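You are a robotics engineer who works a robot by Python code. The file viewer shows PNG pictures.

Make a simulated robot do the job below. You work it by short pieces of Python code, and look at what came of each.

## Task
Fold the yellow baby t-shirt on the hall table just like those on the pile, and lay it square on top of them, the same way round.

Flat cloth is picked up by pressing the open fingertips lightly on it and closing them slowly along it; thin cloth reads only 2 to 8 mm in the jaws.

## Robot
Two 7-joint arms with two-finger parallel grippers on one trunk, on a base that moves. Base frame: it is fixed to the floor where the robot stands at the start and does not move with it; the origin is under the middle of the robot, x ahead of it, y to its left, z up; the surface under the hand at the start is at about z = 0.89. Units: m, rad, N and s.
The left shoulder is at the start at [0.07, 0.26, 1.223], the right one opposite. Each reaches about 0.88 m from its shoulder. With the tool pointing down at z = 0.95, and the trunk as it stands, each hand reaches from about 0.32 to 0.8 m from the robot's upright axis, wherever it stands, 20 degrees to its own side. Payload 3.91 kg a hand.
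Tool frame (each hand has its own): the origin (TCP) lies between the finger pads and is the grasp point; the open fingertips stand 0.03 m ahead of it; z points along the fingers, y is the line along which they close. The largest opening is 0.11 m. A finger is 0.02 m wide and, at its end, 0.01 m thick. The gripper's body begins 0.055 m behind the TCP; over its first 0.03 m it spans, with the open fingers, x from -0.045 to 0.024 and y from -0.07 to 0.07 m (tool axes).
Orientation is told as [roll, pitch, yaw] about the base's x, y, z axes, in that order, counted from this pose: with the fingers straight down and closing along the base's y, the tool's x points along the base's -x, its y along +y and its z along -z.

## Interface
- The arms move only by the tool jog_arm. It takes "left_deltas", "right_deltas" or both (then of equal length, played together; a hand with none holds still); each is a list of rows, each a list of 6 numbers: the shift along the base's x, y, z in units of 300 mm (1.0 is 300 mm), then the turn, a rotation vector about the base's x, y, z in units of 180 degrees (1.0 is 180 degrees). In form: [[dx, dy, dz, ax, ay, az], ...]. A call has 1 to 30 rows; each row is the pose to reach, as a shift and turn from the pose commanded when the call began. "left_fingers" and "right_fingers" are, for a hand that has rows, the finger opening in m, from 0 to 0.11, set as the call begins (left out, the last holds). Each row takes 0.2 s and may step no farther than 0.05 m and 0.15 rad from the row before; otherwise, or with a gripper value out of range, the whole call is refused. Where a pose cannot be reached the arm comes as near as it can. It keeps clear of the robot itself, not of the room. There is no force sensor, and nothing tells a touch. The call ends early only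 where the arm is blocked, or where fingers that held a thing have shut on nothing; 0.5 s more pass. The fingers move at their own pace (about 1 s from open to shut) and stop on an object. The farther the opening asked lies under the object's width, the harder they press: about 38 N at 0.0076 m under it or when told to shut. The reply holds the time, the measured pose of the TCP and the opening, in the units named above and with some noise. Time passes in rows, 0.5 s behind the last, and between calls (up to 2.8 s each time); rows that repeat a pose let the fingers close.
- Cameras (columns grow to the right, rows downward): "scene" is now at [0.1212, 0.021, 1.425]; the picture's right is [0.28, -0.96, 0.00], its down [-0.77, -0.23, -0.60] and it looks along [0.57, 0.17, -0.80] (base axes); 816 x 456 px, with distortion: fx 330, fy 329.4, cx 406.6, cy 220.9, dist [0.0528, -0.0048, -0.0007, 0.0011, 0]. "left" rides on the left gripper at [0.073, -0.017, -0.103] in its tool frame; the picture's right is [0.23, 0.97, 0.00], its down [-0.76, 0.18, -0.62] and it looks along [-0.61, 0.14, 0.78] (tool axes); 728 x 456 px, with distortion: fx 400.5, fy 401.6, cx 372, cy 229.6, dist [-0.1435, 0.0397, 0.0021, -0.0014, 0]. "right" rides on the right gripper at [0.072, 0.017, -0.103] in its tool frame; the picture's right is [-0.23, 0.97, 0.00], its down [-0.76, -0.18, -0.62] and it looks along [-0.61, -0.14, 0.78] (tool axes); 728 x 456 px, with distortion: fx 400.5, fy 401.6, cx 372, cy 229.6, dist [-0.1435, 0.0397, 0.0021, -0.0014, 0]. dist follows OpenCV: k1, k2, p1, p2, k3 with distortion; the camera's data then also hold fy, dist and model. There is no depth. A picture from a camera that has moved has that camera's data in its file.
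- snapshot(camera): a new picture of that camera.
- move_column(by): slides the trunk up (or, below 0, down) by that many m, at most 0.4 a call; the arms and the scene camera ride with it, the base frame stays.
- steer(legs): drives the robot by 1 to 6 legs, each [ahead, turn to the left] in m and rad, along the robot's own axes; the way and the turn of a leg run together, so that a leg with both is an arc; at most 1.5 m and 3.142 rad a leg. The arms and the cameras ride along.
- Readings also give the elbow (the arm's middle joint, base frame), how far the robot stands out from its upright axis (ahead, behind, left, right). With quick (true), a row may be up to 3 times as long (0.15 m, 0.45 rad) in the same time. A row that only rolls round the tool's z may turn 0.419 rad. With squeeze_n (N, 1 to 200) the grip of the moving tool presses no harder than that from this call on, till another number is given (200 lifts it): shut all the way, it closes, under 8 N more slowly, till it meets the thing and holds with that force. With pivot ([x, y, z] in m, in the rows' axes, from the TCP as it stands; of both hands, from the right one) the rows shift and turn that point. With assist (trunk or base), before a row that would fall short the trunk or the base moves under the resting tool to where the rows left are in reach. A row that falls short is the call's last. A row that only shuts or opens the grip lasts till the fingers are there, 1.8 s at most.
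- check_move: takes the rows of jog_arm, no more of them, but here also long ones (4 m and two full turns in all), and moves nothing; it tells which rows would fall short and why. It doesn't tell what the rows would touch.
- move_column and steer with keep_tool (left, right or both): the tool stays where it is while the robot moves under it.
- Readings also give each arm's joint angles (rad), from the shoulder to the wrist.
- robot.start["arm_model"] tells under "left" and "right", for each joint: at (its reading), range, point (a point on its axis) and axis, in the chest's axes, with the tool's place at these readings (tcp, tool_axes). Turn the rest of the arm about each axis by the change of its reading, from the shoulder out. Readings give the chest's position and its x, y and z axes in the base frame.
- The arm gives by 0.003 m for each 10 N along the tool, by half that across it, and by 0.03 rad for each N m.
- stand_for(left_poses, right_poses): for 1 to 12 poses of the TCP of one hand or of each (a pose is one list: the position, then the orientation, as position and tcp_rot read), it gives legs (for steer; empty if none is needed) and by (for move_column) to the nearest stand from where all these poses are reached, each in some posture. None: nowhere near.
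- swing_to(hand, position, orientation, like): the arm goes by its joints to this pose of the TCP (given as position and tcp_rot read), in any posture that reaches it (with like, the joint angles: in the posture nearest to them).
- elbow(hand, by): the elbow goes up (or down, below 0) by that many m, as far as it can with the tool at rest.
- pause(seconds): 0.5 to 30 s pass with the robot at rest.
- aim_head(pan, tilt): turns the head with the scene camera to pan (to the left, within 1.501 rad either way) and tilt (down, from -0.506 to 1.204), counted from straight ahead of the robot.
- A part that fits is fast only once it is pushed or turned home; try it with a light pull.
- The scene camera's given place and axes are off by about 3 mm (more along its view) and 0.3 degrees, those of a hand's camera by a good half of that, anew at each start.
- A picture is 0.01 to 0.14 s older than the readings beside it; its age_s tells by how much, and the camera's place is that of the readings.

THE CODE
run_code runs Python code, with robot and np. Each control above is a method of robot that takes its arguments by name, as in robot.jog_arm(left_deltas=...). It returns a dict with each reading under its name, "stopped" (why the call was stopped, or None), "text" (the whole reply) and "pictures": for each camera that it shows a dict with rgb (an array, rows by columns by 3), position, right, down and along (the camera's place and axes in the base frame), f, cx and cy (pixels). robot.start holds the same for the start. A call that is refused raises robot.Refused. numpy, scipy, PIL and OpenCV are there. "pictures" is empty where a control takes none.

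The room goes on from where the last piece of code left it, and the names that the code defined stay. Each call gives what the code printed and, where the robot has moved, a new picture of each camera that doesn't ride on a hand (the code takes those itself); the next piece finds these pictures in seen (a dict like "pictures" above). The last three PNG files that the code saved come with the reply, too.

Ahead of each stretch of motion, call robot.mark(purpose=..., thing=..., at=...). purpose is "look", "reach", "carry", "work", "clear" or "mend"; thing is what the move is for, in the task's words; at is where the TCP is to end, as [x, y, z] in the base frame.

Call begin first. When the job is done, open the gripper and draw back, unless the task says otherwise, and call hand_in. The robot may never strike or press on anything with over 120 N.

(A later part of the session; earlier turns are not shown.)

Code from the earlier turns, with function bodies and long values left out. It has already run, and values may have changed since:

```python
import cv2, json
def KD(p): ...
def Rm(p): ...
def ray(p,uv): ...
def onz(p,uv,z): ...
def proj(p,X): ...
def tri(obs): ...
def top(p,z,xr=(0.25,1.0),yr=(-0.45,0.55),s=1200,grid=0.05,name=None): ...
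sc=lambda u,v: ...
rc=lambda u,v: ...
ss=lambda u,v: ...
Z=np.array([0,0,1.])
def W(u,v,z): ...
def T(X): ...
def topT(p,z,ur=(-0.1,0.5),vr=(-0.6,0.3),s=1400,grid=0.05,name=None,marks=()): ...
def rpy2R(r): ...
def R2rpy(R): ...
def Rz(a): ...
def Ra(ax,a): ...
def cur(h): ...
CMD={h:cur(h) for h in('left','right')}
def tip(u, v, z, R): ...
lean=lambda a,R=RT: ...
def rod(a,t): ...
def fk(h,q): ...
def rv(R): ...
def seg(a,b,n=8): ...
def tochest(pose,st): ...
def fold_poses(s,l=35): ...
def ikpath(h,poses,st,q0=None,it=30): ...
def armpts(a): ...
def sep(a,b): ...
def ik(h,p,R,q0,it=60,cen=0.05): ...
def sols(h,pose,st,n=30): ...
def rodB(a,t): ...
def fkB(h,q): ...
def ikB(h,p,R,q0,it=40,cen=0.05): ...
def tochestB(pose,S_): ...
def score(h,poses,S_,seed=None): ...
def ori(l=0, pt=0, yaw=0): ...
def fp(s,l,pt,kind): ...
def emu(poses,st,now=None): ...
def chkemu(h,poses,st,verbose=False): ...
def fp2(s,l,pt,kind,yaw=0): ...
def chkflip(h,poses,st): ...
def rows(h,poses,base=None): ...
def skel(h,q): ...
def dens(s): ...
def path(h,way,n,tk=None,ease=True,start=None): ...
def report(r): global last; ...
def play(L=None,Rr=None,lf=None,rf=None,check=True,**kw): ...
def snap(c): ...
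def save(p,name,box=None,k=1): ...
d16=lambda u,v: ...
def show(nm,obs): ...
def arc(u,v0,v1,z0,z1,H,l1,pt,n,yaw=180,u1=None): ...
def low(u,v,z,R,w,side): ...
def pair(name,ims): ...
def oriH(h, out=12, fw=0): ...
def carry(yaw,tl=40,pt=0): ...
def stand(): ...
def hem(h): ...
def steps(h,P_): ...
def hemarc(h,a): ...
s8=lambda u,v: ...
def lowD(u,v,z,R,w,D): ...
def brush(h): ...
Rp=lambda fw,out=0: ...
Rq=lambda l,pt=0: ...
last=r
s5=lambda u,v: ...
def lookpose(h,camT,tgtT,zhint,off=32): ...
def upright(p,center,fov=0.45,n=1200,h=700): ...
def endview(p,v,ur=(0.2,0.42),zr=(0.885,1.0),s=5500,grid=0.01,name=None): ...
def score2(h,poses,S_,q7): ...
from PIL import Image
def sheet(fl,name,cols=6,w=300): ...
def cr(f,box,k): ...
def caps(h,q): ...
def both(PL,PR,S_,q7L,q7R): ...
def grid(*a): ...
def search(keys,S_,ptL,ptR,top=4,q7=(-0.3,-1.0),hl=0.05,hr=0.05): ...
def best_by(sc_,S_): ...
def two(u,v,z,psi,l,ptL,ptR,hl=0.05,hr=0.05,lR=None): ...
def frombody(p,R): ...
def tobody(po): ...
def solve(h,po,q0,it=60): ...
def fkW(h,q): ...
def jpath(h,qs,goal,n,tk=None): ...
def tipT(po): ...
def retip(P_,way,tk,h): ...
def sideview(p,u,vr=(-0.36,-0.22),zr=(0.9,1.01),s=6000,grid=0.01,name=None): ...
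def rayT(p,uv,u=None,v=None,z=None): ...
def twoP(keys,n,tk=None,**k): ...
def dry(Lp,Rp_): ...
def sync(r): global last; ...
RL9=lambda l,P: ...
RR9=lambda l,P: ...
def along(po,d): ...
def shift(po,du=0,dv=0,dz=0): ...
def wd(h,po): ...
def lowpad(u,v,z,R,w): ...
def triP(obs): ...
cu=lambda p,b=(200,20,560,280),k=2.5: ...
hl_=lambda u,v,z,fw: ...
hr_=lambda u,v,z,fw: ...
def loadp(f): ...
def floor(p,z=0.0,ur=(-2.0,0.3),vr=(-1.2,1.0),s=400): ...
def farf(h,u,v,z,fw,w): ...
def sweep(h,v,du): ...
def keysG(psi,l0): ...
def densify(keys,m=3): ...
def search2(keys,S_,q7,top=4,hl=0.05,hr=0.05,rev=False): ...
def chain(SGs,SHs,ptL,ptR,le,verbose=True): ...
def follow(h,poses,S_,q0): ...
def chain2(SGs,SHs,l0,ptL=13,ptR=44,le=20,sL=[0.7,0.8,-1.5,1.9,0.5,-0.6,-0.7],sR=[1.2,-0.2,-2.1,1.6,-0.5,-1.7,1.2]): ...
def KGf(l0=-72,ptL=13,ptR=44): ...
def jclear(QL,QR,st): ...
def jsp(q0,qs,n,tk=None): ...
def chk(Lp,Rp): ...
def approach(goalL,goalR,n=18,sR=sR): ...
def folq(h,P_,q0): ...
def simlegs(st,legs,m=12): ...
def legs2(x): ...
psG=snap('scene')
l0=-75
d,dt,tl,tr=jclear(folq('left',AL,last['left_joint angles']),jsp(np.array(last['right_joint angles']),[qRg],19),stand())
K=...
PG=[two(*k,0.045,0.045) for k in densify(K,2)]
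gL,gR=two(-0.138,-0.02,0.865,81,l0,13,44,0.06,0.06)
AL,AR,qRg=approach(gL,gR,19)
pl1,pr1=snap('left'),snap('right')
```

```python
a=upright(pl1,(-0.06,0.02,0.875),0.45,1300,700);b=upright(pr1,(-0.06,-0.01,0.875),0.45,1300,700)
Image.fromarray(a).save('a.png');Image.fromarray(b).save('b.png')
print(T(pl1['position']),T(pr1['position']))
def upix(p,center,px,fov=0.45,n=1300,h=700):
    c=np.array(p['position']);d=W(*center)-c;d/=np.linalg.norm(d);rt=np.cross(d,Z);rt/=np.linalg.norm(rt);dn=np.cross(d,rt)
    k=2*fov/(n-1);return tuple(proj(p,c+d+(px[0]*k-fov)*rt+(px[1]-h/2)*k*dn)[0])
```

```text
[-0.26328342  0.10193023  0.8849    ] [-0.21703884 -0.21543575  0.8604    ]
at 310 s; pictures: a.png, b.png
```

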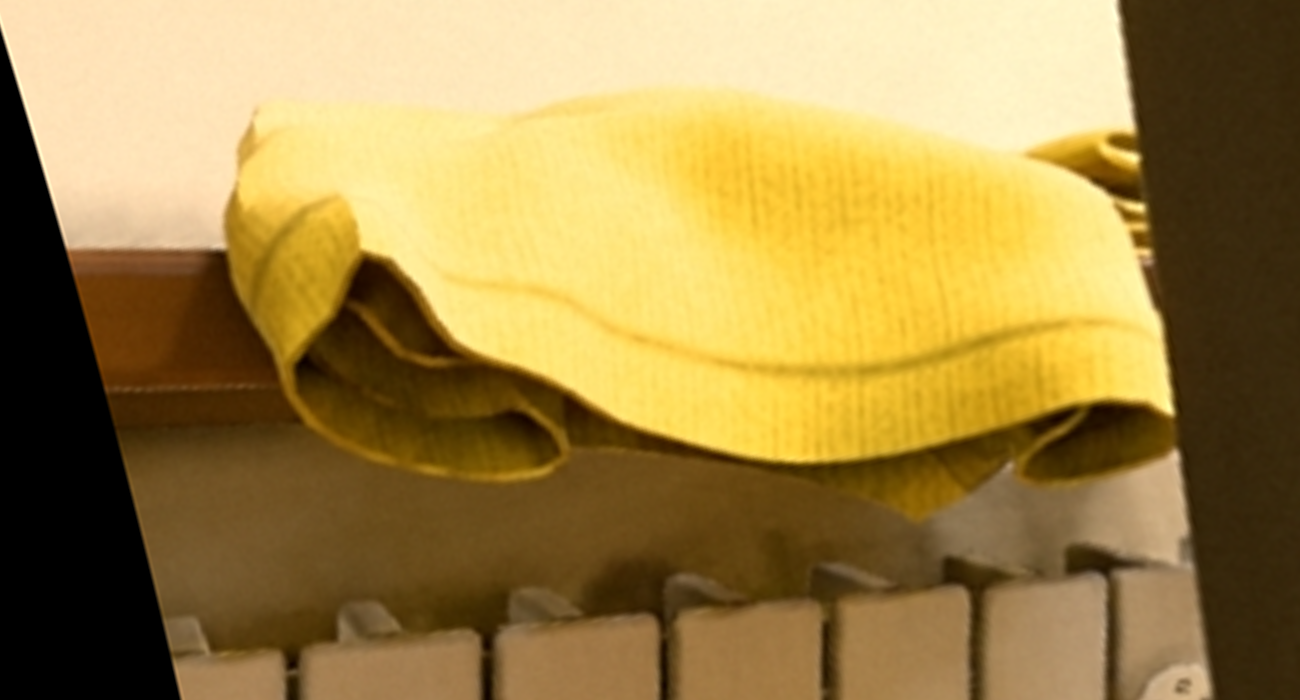

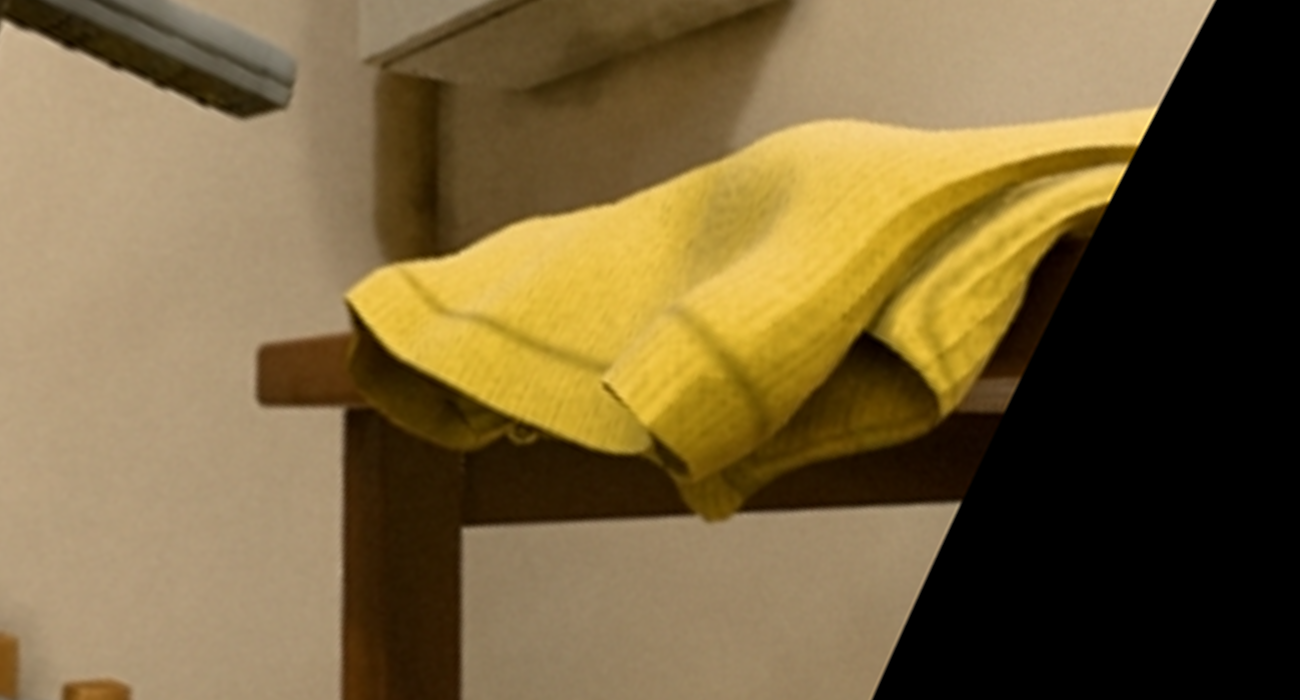

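```python
cL,cR=(-0.06,0.02,0.875),(-0.06,-0.01,0.875)
def t2(a,b):
    X,res=tri([(pl1,upix(pl1,cL,a)),(pr1,upix(pr1,cR,b))]);return T(X).round(4),[x.tolist() for x in res]
for nm,a,b in [('hemL corner',(362,252),(347,297)),('neck tip R',(918,519),(716,519)),('hemR top',(1085,403),(603,380)),('hemR top b',(1130,402),(603,380)),('hemR outer',(1175,440),(690,477)),('flapL inner',(567,450),(505,428)),('flapL bottom',(490,480),(462,449)),('flapL outer',(288,375),(350,375)),('hem low',(800,463),(625,455))]:
    print(nm,*t2(a,b))
print('shoulderR at v=-0.08',rayT(pr1,upix(pr1,cR,(865,332)),v=-0.08),rayT(pr1,upix(pr1,cR,(945,415)),v=-0.08))
print('neck tip L?',[rayT(pr1,upix(pr1,cR,(520,440)),v=x) for x in(0.03,0.04,0.05)])
print('table edge',rayT(pl1,upix(pl1,cL,(150,250)),u=-0.034),rayT(pl1,upix(pl1,cL,(150,390)),u=-0.034),rayT(pl1,upix(pl1,cL,(150,425)),u=-0.034))
print('table edge R',[rayT(pr1,upix(pr1,cR,x),u=-0.034) for x in((1070,236),(990,380),(980,410))])
a=upright(pl1,(-0.06,0.05,0.875),0.22,1300,700);b=upright(pr1,(-0.06,0.05,0.875),0.18,1300,700)
gam=lambda im:(255*(im/255.)**0.55).astype(np.uint8)
Image.fromarray(gam(a)).save('a.png');Image.fromarray(gam(b)).save('b.png')
Image.fromarray(gam(upright(pr1,(-0.06,-0.05,0.875),0.3,1300,700))).save('c.png')
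```

```text
hemL corner [-0.0819  0.0676  0.889 ] [[0.1, 0.0], [0.0, -0.0]]
neck tip R [-0.0597 -0.0281  0.8459] [[-0.4, -0.1], [-0.4, 0.1]]
hemR top [-0.0899 -0.0375  0.8678] [[0.7, 0.3], [0.6, -0.3]]
hemR top b [-0.0935 -0.0426  0.8678] [[0.2, 0.1], [0.2, -0.1]]
hemR outer [-0.0878 -0.0564  0.8575] [[-5.7, -1.5], [-6.8, 2.5]]
flapL inner [-0.0629  0.0342  0.8609] [[0.4, 0.1], [0.3, -0.1]]
flapL bottom [-0.0656  0.0467  0.857 ] [[-0.4, -0.1], [-0.3, 0.1]]
flapL outer [-0.0769  0.0762  0.8731] [[-0.7, -0.3], [-0.4, 0.2]]
hem low [-0.0617 -0.005   0.8565] [[-0.5, -0.1], [-0.5, 0.1]]
shoulderR at v=-0.08 [-0.0772 -0.08    0.8737] [-0.0614 -0.08    0.8627]
neck tip L? [array([-0.062 ,  0.03  ,  0.8587]), array([-0.0557,  0.04  ,  0.8586]), array([-0.0494,  0.05  ,  0.8586])]
table edge [-0.034   0.0903  0.8901] [-0.034   0.0906  0.8691] [-0.034   0.0907  0.8638]
table edge R [array([-0.034 , -0.0812,  0.89  ]), array([-0.034 , -0.0655,  0.8686]), array([-0.034 , -0.0634,  0.8638])]
at 310 s; pictures: a.png, b.png, c.png
```

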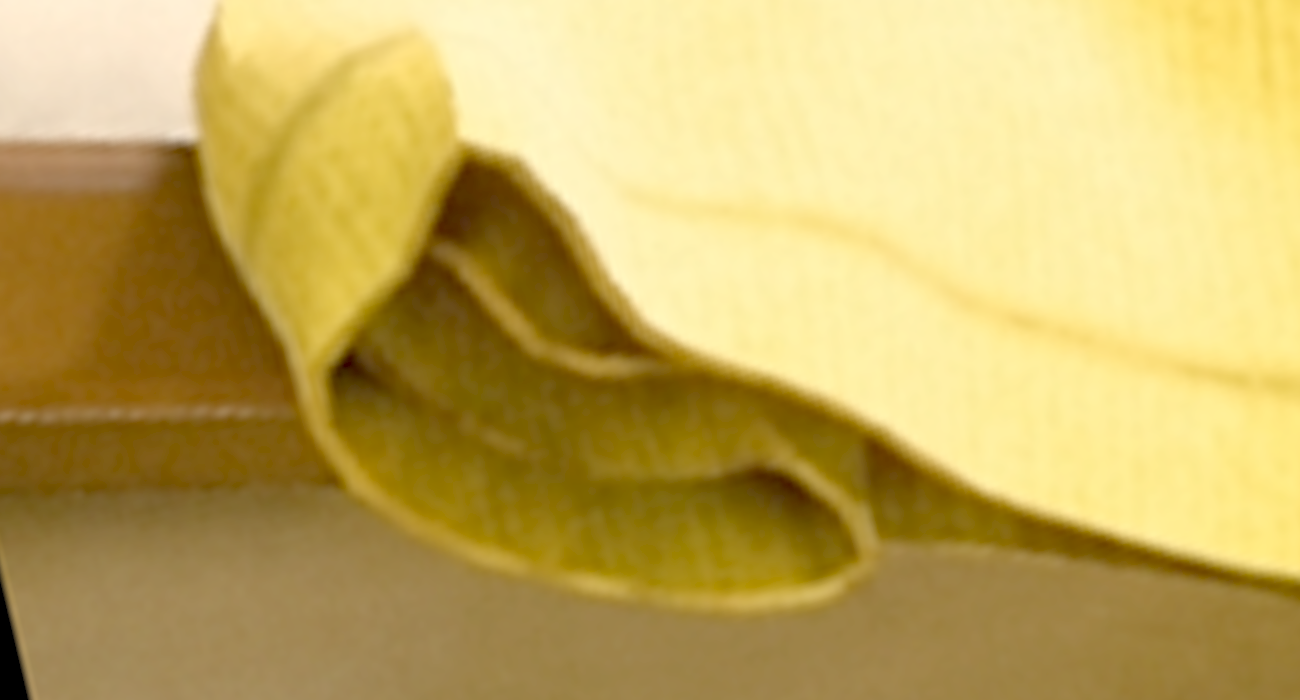

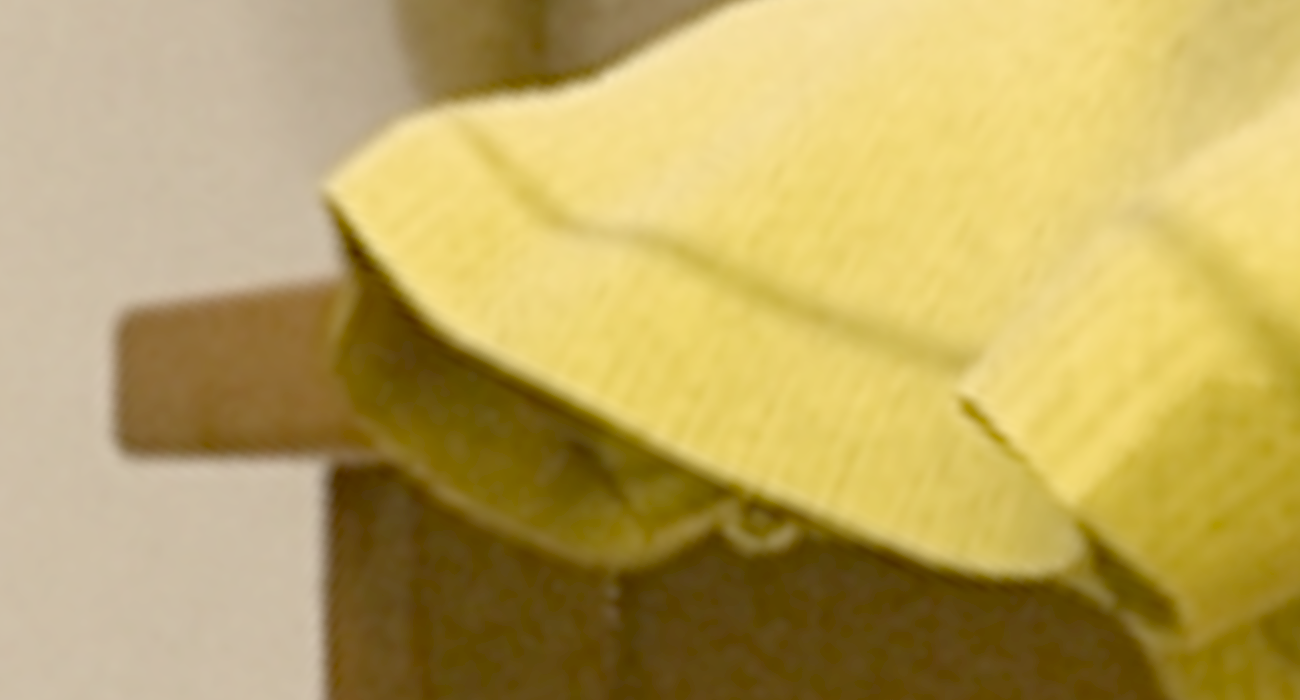

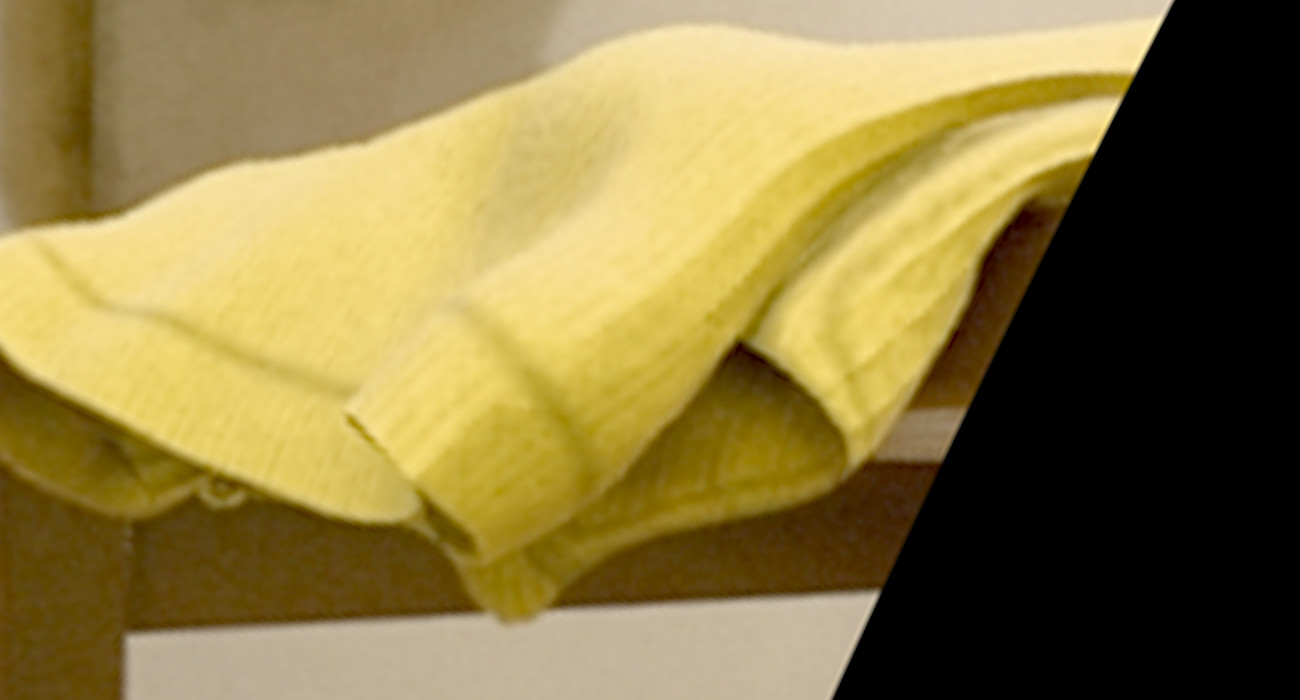

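```python
RLg,RRg=gL[1],gR[1]
w=0.11
def lowT(h,w_=None,po=None):
    p,R=po or cur(h);w_=last[h+'_width'] if w_ is None else w_;n=R[:,1]*np.sign(R[2,1]);return T(p+0.03*R[:,2]-n*w_/2)
print(lowT('left'),lowT('right'))
wayL=[lowpad(*x,RLg,w) for x in[(-0.060,0.053,0.822),(-0.027,0.056,0.836),(-0.040,0.056,0.857),(-0.046,0.056,0.876),(-0.042,0.056,0.886)]]
wayR=[lowpad(*x,RRg,w) for x in[(-0.066,-0.046,0.818),(-0.034,-0.028,0.831),(-0.047,-0.027,0.854),(-0.054,-0.027,0.875),(-0.049,-0.027,0.886)]]
tk=np.array([5,9,12,15,17])/17
SL=path('left',wayL,17,tk,ease=0.5);SR=path('right',wayR,17,tk,ease=0.5)
print(np.c_[[lowT('left',w,p) for p in SL],[lowT('right',w,p) for p in SR]].round(3))
d,dt,tl,tr=jclear(folq('left',SL,last['left_joint angles']),folq('right',SR,last['right_joint angles']),stand());print(d.round(3))
# follow-on lift with the same tip spacing
K=[(-0.01,0.01,0.99,81,-50,13,44),(0.025,-0.02,1.05,78,-28,14,45),(0.02,-0.06,1.12,68,-10,15,46)]
PG=[two(*k,0.042,0.042) for k in densify(K,2)]
print(steps('left',SL),steps('right',SR),chk(SL+[p[0] for p in PG],SR+[p[1] for p in PG]))
```

```text
[-0.14109235  0.04069032  0.81177496] [-0.16043464 -0.07757229  0.81095453]
[[-0.128  0.044  0.813 -0.144 -0.072  0.812]
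 [-0.114  0.046  0.814 -0.127 -0.067  0.813]
 [-0.099  0.048  0.816 -0.109 -0.062  0.814]
 [-0.084  0.05   0.818 -0.092 -0.056  0.815]
 [-0.069  0.052  0.82  -0.076 -0.05   0.817]
 [-0.056  0.053  0.823 -0.062 -0.044  0.819]
 [-0.042  0.055  0.827 -0.049 -0.037  0.822]
 [-0.031  0.056  0.831 -0.038 -0.03   0.826]
 [-0.027  0.056  0.837 -0.034 -0.028  0.832]
 [-0.032  0.056  0.845 -0.039 -0.028  0.841]
 [-0.039  0.056  0.855 -0.046 -0.027  0.851]
 [-0.042  0.056  0.862 -0.049 -0.027  0.86 ]
 [-0.045  0.056  0.869 -0.052 -0.027  0.867]
 [-0.046  0.056  0.874 -0.054 -0.027  0.873]
 [-0.046  0.056  0.879 -0.054 -0.027  0.878]
 [-0.044  0.056  0.883 -0.052 -0.027  0.882]
 [-0.042  0.056  0.886 -0.049 -0.027  0.886]]
[0.078 0.076 0.072 0.069 0.065 0.06  0.054 0.049 0.047 0.046 0.046 0.046
 0.046 0.046 0.046 0.046 0.046]
(np.float64(0.015), np.float64(0.0)) (np.float64(0.018), np.float64(0.0)) every row is in reach
at 310 s; pictures: scene
```

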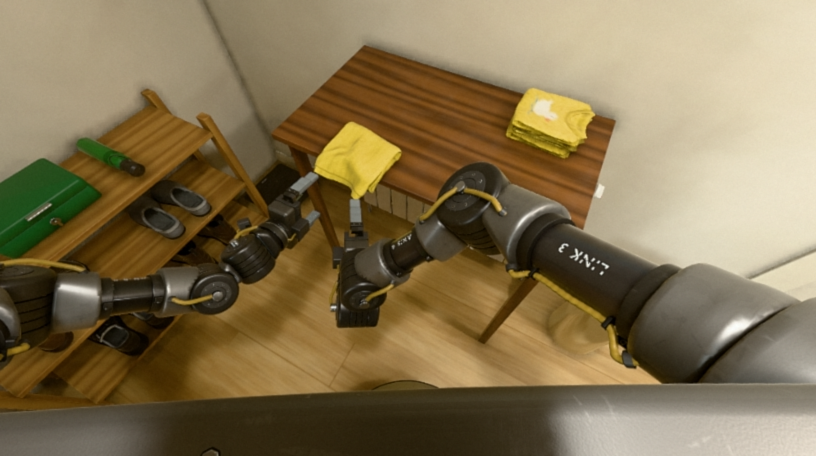

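```python
robot.mark(purpose='reach',thing='open end of the folded yellow t-shirt',at=[float(x) for x in SL[-1][0]])
r=play(SL[:9],SR[:9])
pl2,pr2=snap('left'),snap('right')
print(lowT('left'),lowT('right'))
Image.fromarray(gam(upright(pl2,(-0.055,0.05,0.875),0.6,1300,800))).save('a.png');Image.fromarray(gam(upright(pr2,(-0.055,-0.04,0.875),0.6,1300,800))).save('b.png')
```

```text
t=312.5 stopped=None
  left tipT [-0.0125  0.0534  0.8899] w 0.1095 err_mm [ 0.5 -0.3 -0. ] rot_err 0.005 q [ 0.91  0.56 -1.7   1.34  0.48 -0.31 -0.43]
  right tipT [-0.0197 -0.0303  0.8848] w 0.1100 err_mm [ 0.3  0.  -0.1] rot_err 0.004 q [ 1.24 -0.3  -2.47  1.07 -0.22 -1.29  1.24]
[-0.02637591  0.05539966  0.83697496] [-0.03374613 -0.02819209  0.83163327]
at 313 s; pictures: scene, a.png, b.png
```

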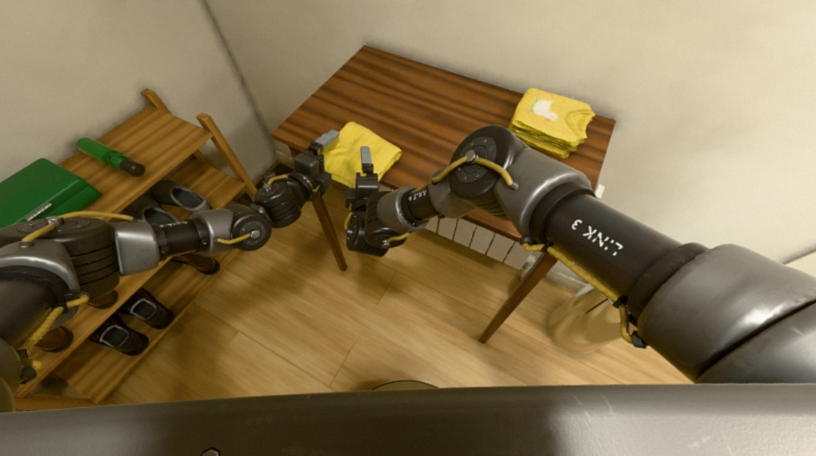

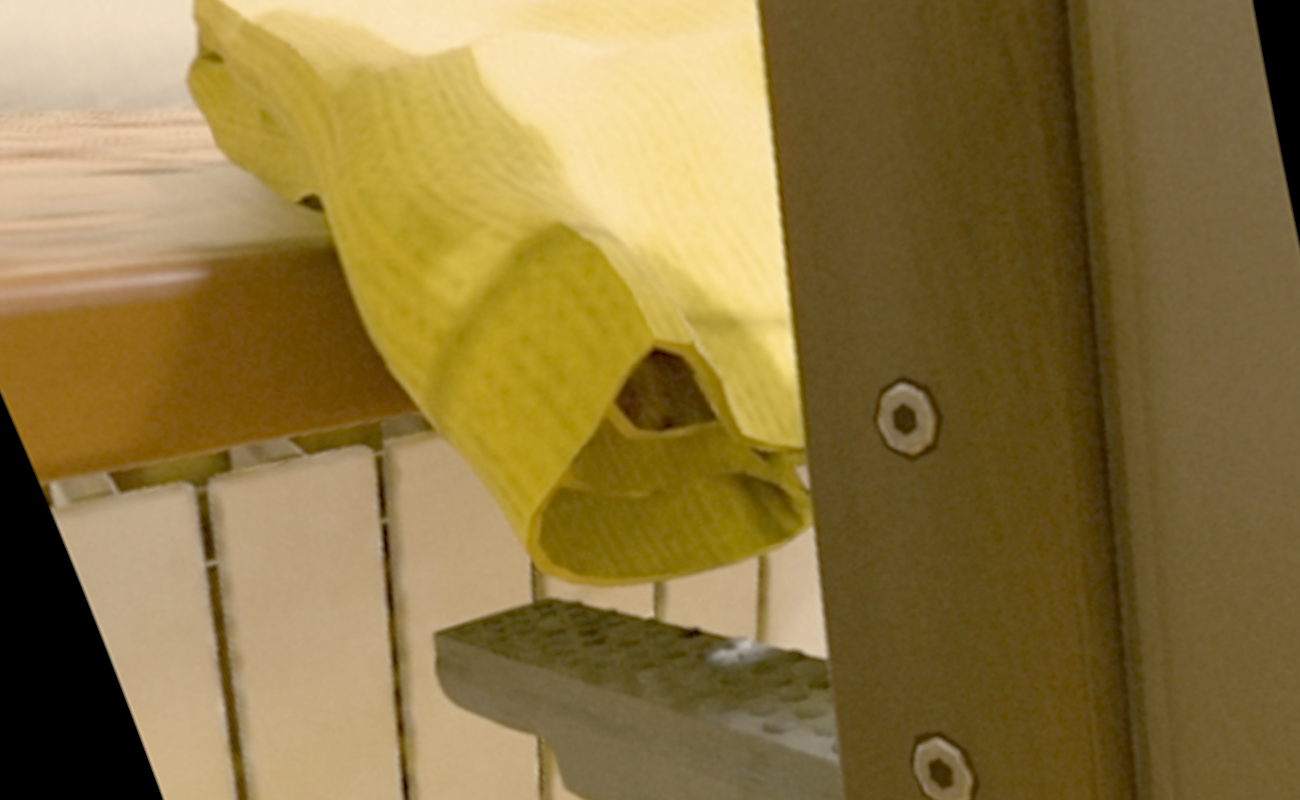

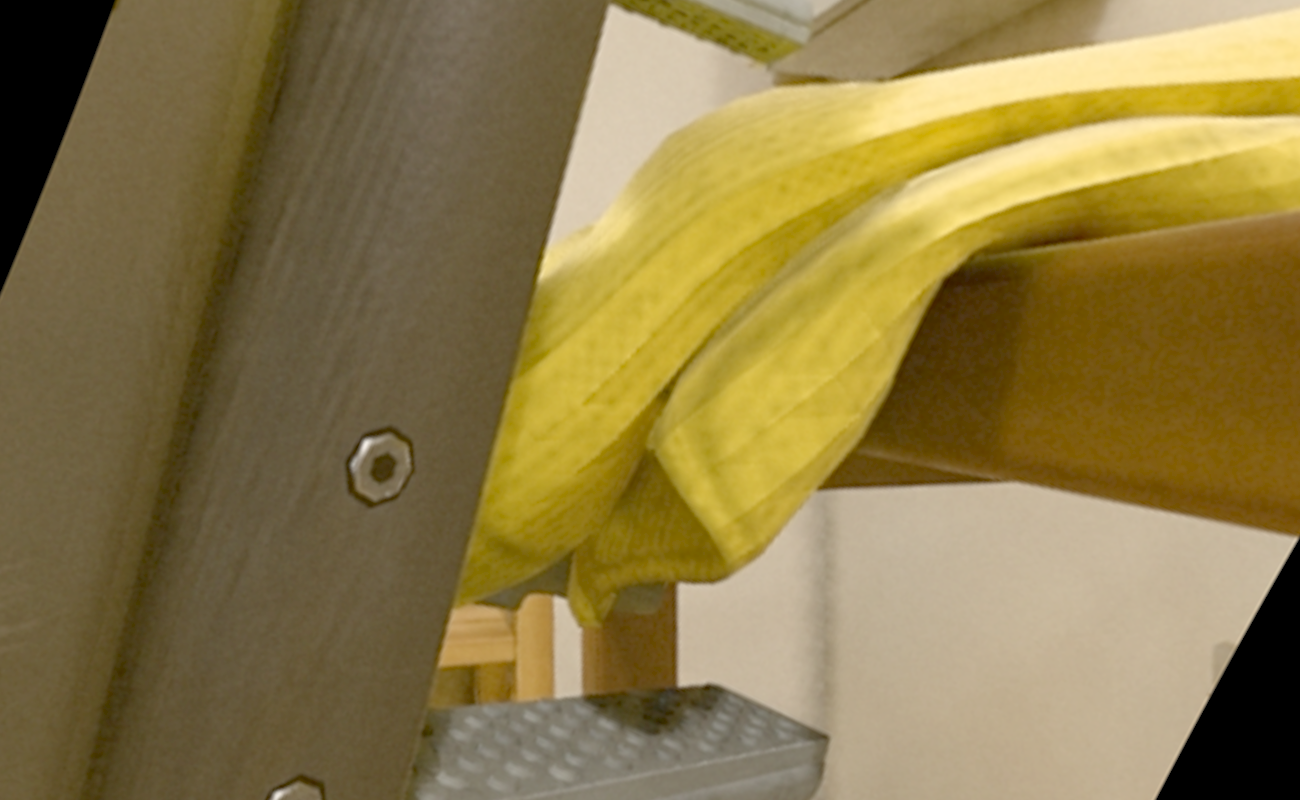

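```python
wayL=[lowpad(*x,RLg,w) for x in[(-0.029,0.052,0.846),(-0.038,0.051,0.857),(-0.044,0.051,0.867),(-0.048,0.051,0.879),(-0.041,0.051,0.888)]]
wayR=[lowpad(*x,RRg,w) for x in[(-0.035,-0.028,0.843),(-0.045,-0.027,0.855),(-0.052,-0.027,0.865),(-0.056,-0.027,0.877),(-0.048,-0.026,0.888)]]
tk=np.array([1.5,3.5,5,7,9])/9
SL=path('left',wayL,9,tk,ease=0);SR=path('right',wayR,9,tk,ease=0)
print(np.c_[[lowT('left',w,p) for p in SL],[lowT('right',w,p) for p in SR]].round(3))
r=play(SL,SR)
pl3,pr3=snap('left'),snap('right')
print(lowT('left'),lowT('right'))
Image.fromarray(gam(upright(pl3,(-0.05,0.05,0.895),0.6,1300,800))).save('a.png');Image.fromarray(gam(upright(pr3,(-0.055,-0.04,0.895),0.6,1300,800))).save('b.png')
```

```text
[[-0.028  0.053  0.843 -0.035 -0.028  0.839]
 [-0.03   0.051  0.849 -0.036 -0.028  0.846]
 [-0.036  0.051  0.854 -0.042 -0.027  0.852]
 [-0.04   0.051  0.86  -0.048 -0.027  0.858]
 [-0.044  0.051  0.867 -0.052 -0.027  0.865]
 [-0.047  0.051  0.873 -0.055 -0.027  0.871]
 [-0.048  0.051  0.879 -0.056 -0.027  0.877]
 [-0.046  0.051  0.884 -0.054 -0.027  0.883]
 [-0.041  0.051  0.888 -0.048 -0.026  0.888]]
t=314.8 stopped=None
  left tipT [-0.0264  0.0488  0.9414] w 0.1097 err_mm [0.5 0.2 0.2] rot_err 0.005 q [ 0.98  0.66 -1.7   1.56  0.45 -0.44 -0.44]
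  right tipT [-0.0331 -0.0286  0.9411] w 0.1100 err_mm [ 0.8 -0.3 -0. ] rot_err 0.004 q [ 1.33 -0.22 -2.3   1.28 -0.22 -1.4   1.1 ]
[-0.04031106  0.05087284  0.88837828] [-0.04711003 -0.02648147  0.88793327]
at 315 s; pictures: scene, a.png, b.png
```

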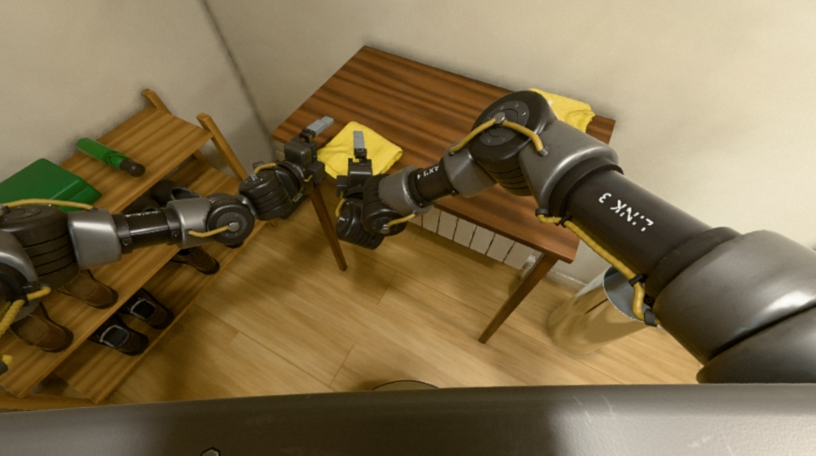

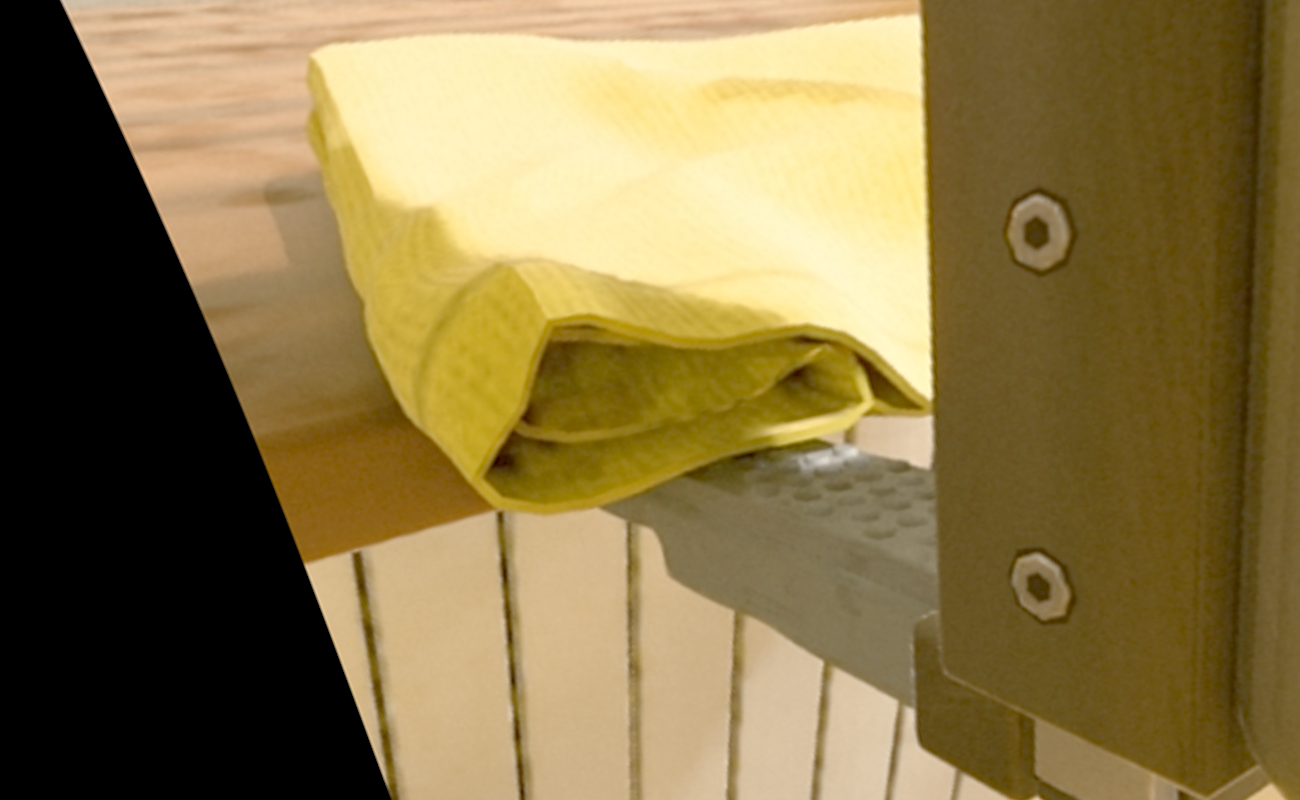

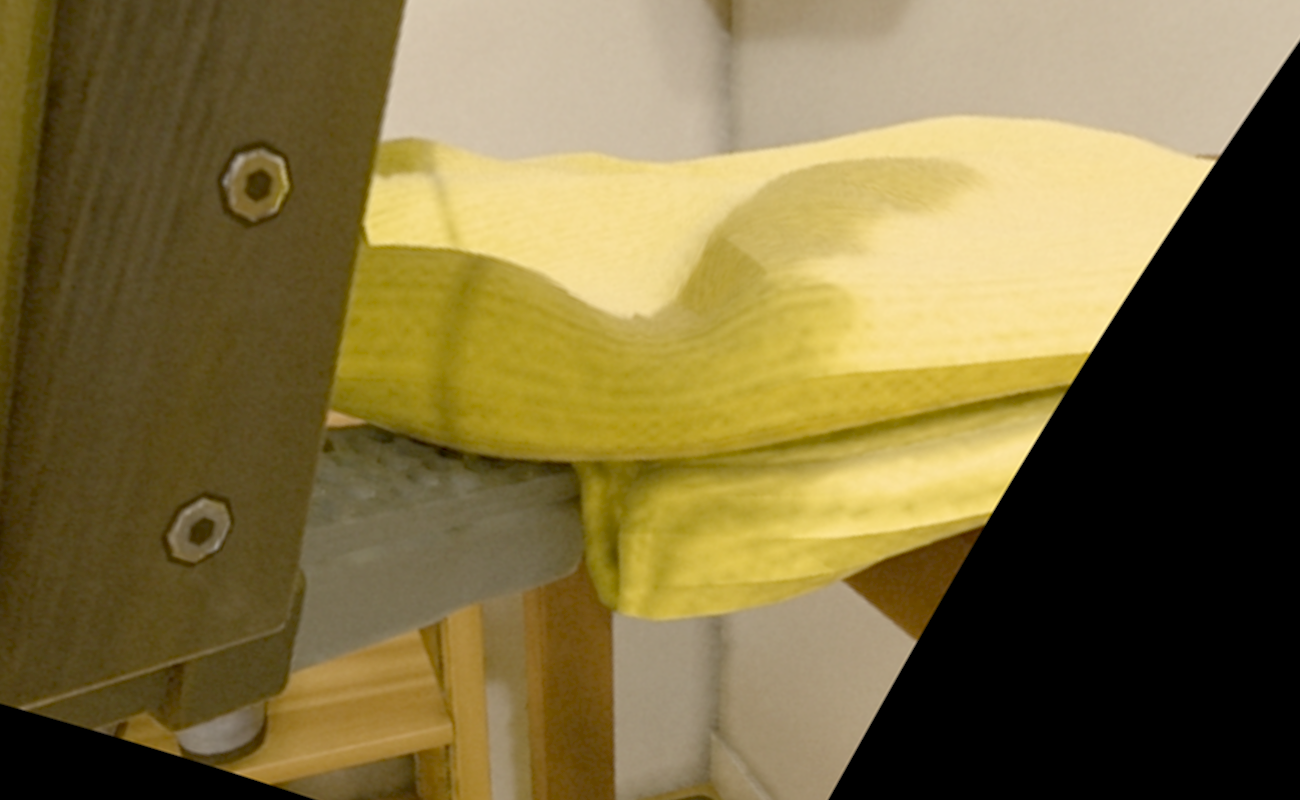

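```python
def padlines(h,w_=None,which=-1):
    p,R=cur(h);w_=last[h+'_width'] if w_ is None else w_;n=R[:,1]*np.sign(R[2,1]);c=p+0.03*R[:,2]+which*n*w_/2
    return [(c-d*R[:,2]-0.01*R[:,0],c-d*R[:,2]+0.01*R[:,0]) for d in(0,0.01,0.02,0.03,0.04,0.05)]
def uproj(p,center,X,fov,n=1300,h=800):
    c=np.array(p['position']);d=W(*center)-c;d/=np.linalg.norm(d);rt=np.cross(d,Z);rt/=np.linalg.norm(rt);dn=np.cross(d,rt)
    x=X-c;k=2*fov/(n-1);return (int(((x@rt)/(x@d)+fov)/k),int((x@dn)/(x@d)/k+h/2))
def padview(p,center,fov=0.6,name='a.png',hs=('left','right'),which=(-1,)):
    im=gam(upright(p,center,fov,1300,800)).copy()
    for h in hs:
        for wh in which:
            for a,b in padlines(h,None,wh): cv2.line(im,uproj(p,center,a,fov),uproj(p,center,b,fov),(255,0,0) if h=='left' else (0,0,255),1)
    Image.fromarray(im).save(name)
padview(pl3,(-0.05,0.05,0.895),0.6,'a.png');padview(pr3,(-0.055,-0.04,0.895),0.6,'b.png')
ps3=snap('scene');save(ps3,'c.png',(290,100,430,220),8)
```

```text
at 315 s; pictures: a.png, b.png, c.png
```

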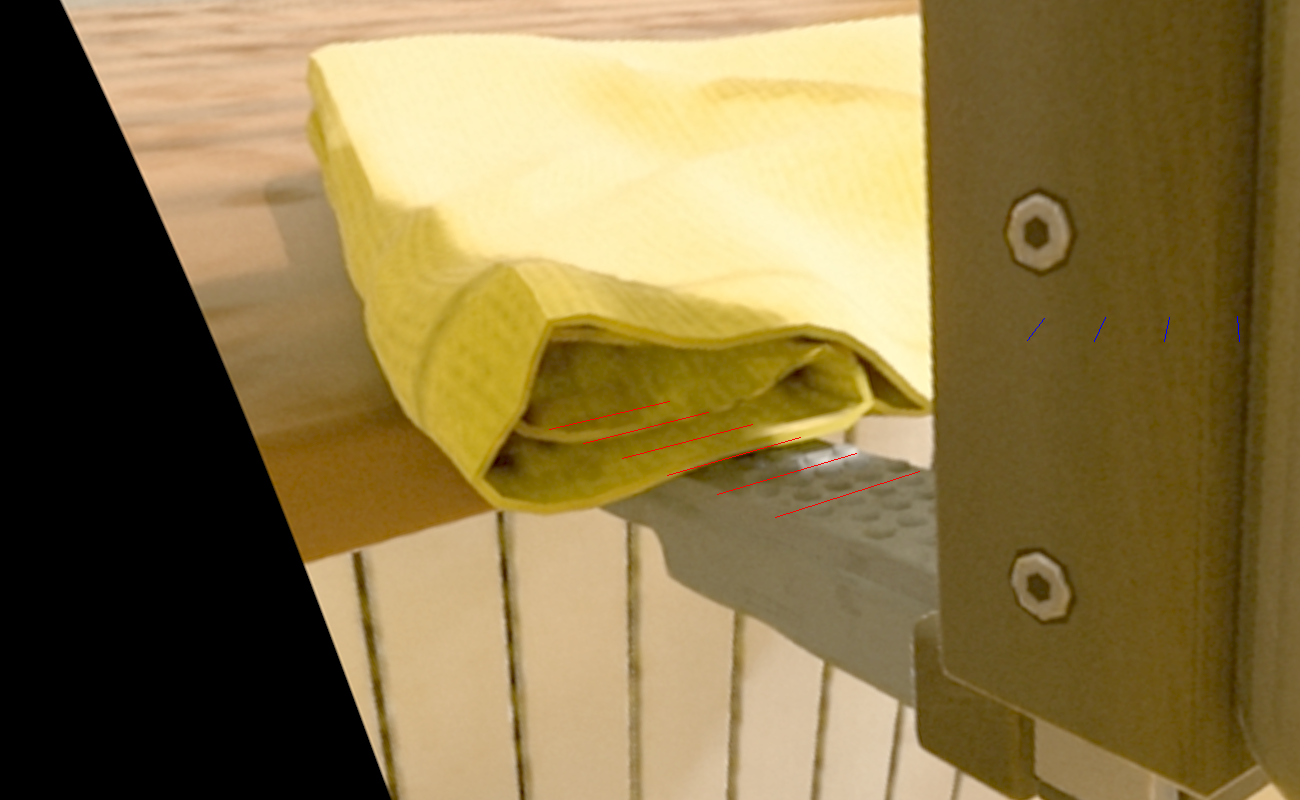

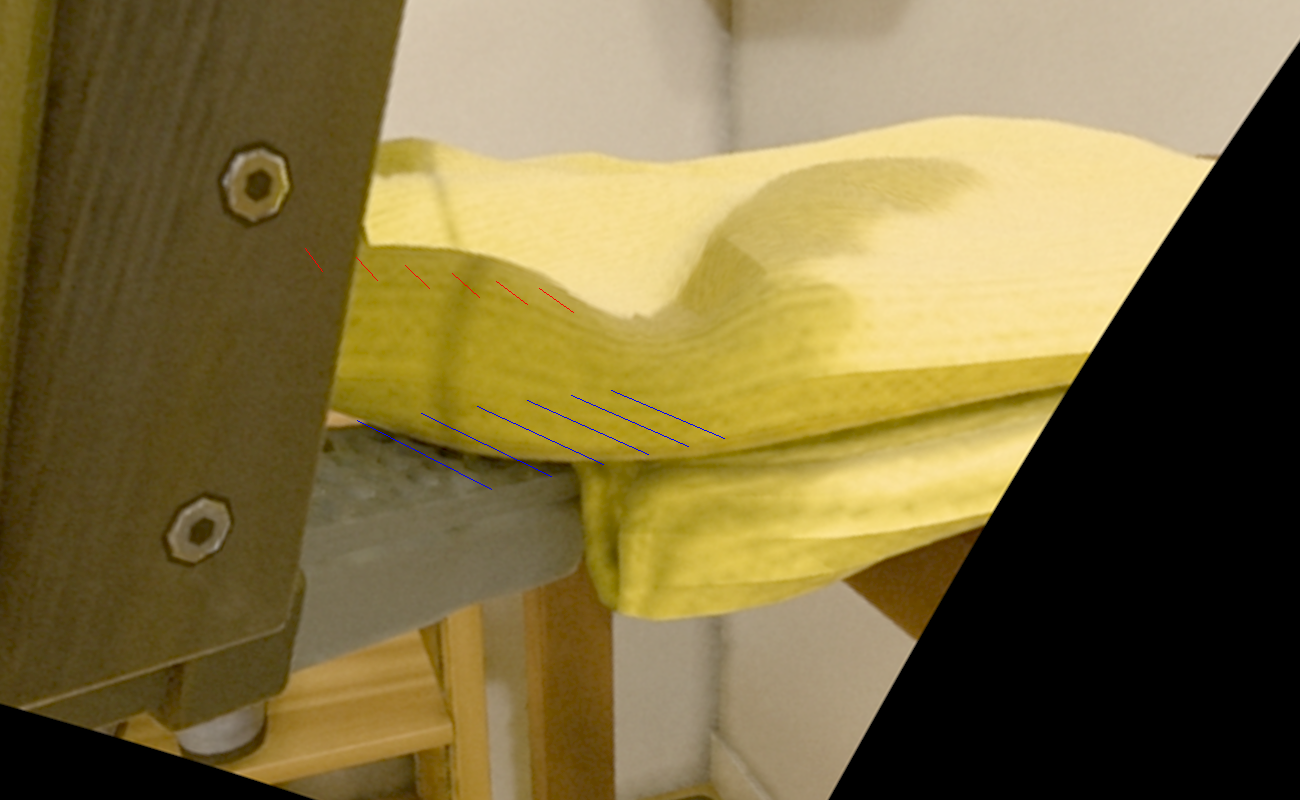

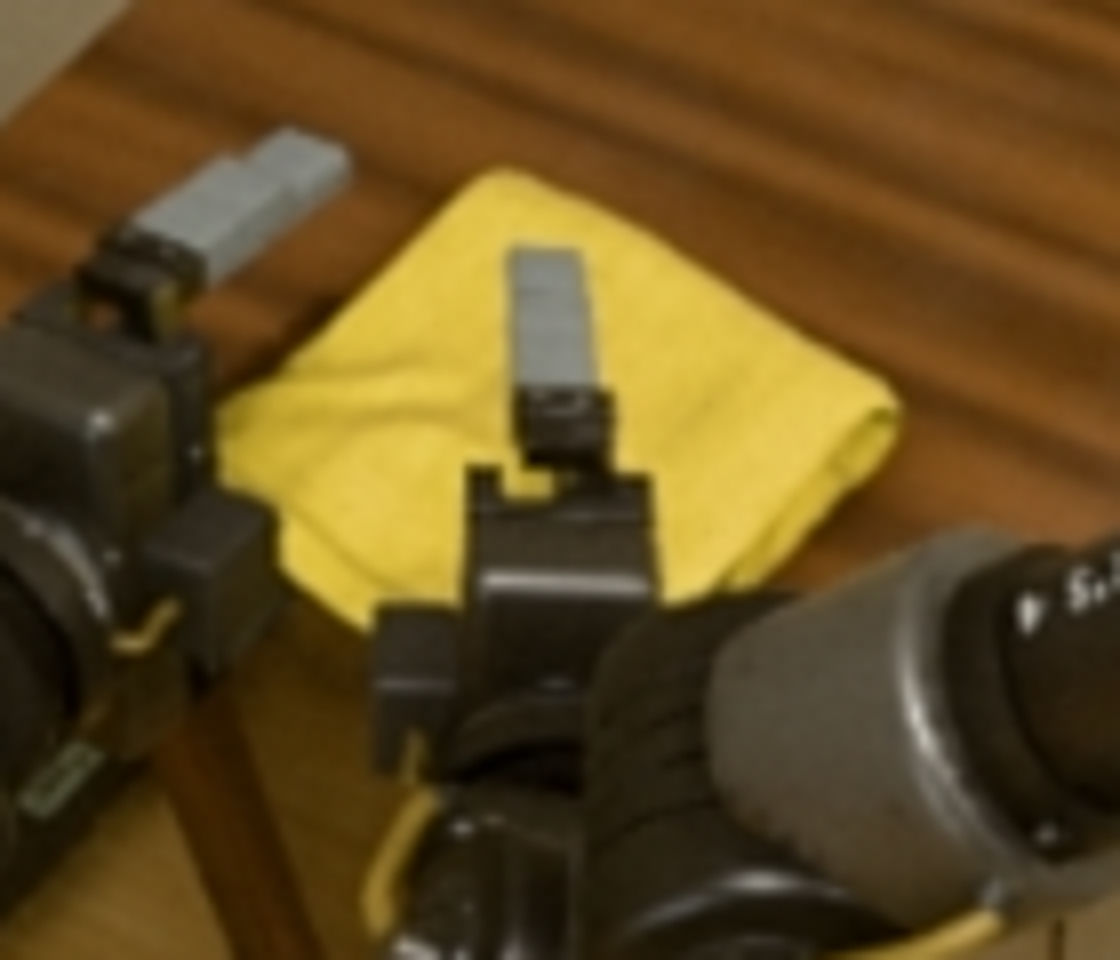

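```python
def nrm(R): return R[:,1]*np.sign(R[2,1])
robot.mark(purpose='reach',thing='open end of the folded yellow t-shirt (clamp all layers)',at=[float(x) for x in CMD['left'][0]-0.022*nrm(RLg)])
fr=[0.2,0.5,0.8,1.0]
L=[(CMD['left'][0]-0.022*f*nrm(RLg),RLg) for f in fr];R_=[(CMD['right'][0]-0.022*f*nrm(RRg),RRg) for f in fr]
r=play(L,R_,lf=0.03,rf=0.03,squeeze_n=200)
pl4,pr4=snap('left'),snap('right')
print(lowT('left'),lowT('right'))
padview(pl4,(-0.05,0.05,0.91),0.6,'a.png',('left',));padview(pr4,(-0.055,-0.04,0.91),0.6,'b.png',('right',))
```

```text
t=316.3 stopped=None
  left tipT [-0.0317  0.0492  0.92  ] w 0.0299 err_mm [ 0.8 -0.4  0.2] rot_err 0.003 q [ 0.94  0.64 -1.71  1.51  0.48 -0.41 -0.46]
  right tipT [-0.0393 -0.0277  0.9195] w 0.0301 err_mm [ 0.3 -0.3 -0.4] rot_err 0.003 q [ 1.29 -0.26 -2.35  1.22 -0.2  -1.38  1.11]
[-0.03559221  0.04988963  0.9055618 ] [-0.04311238 -0.027135    0.90493837]
at 316 s; pictures: scene, a.png, b.png
```

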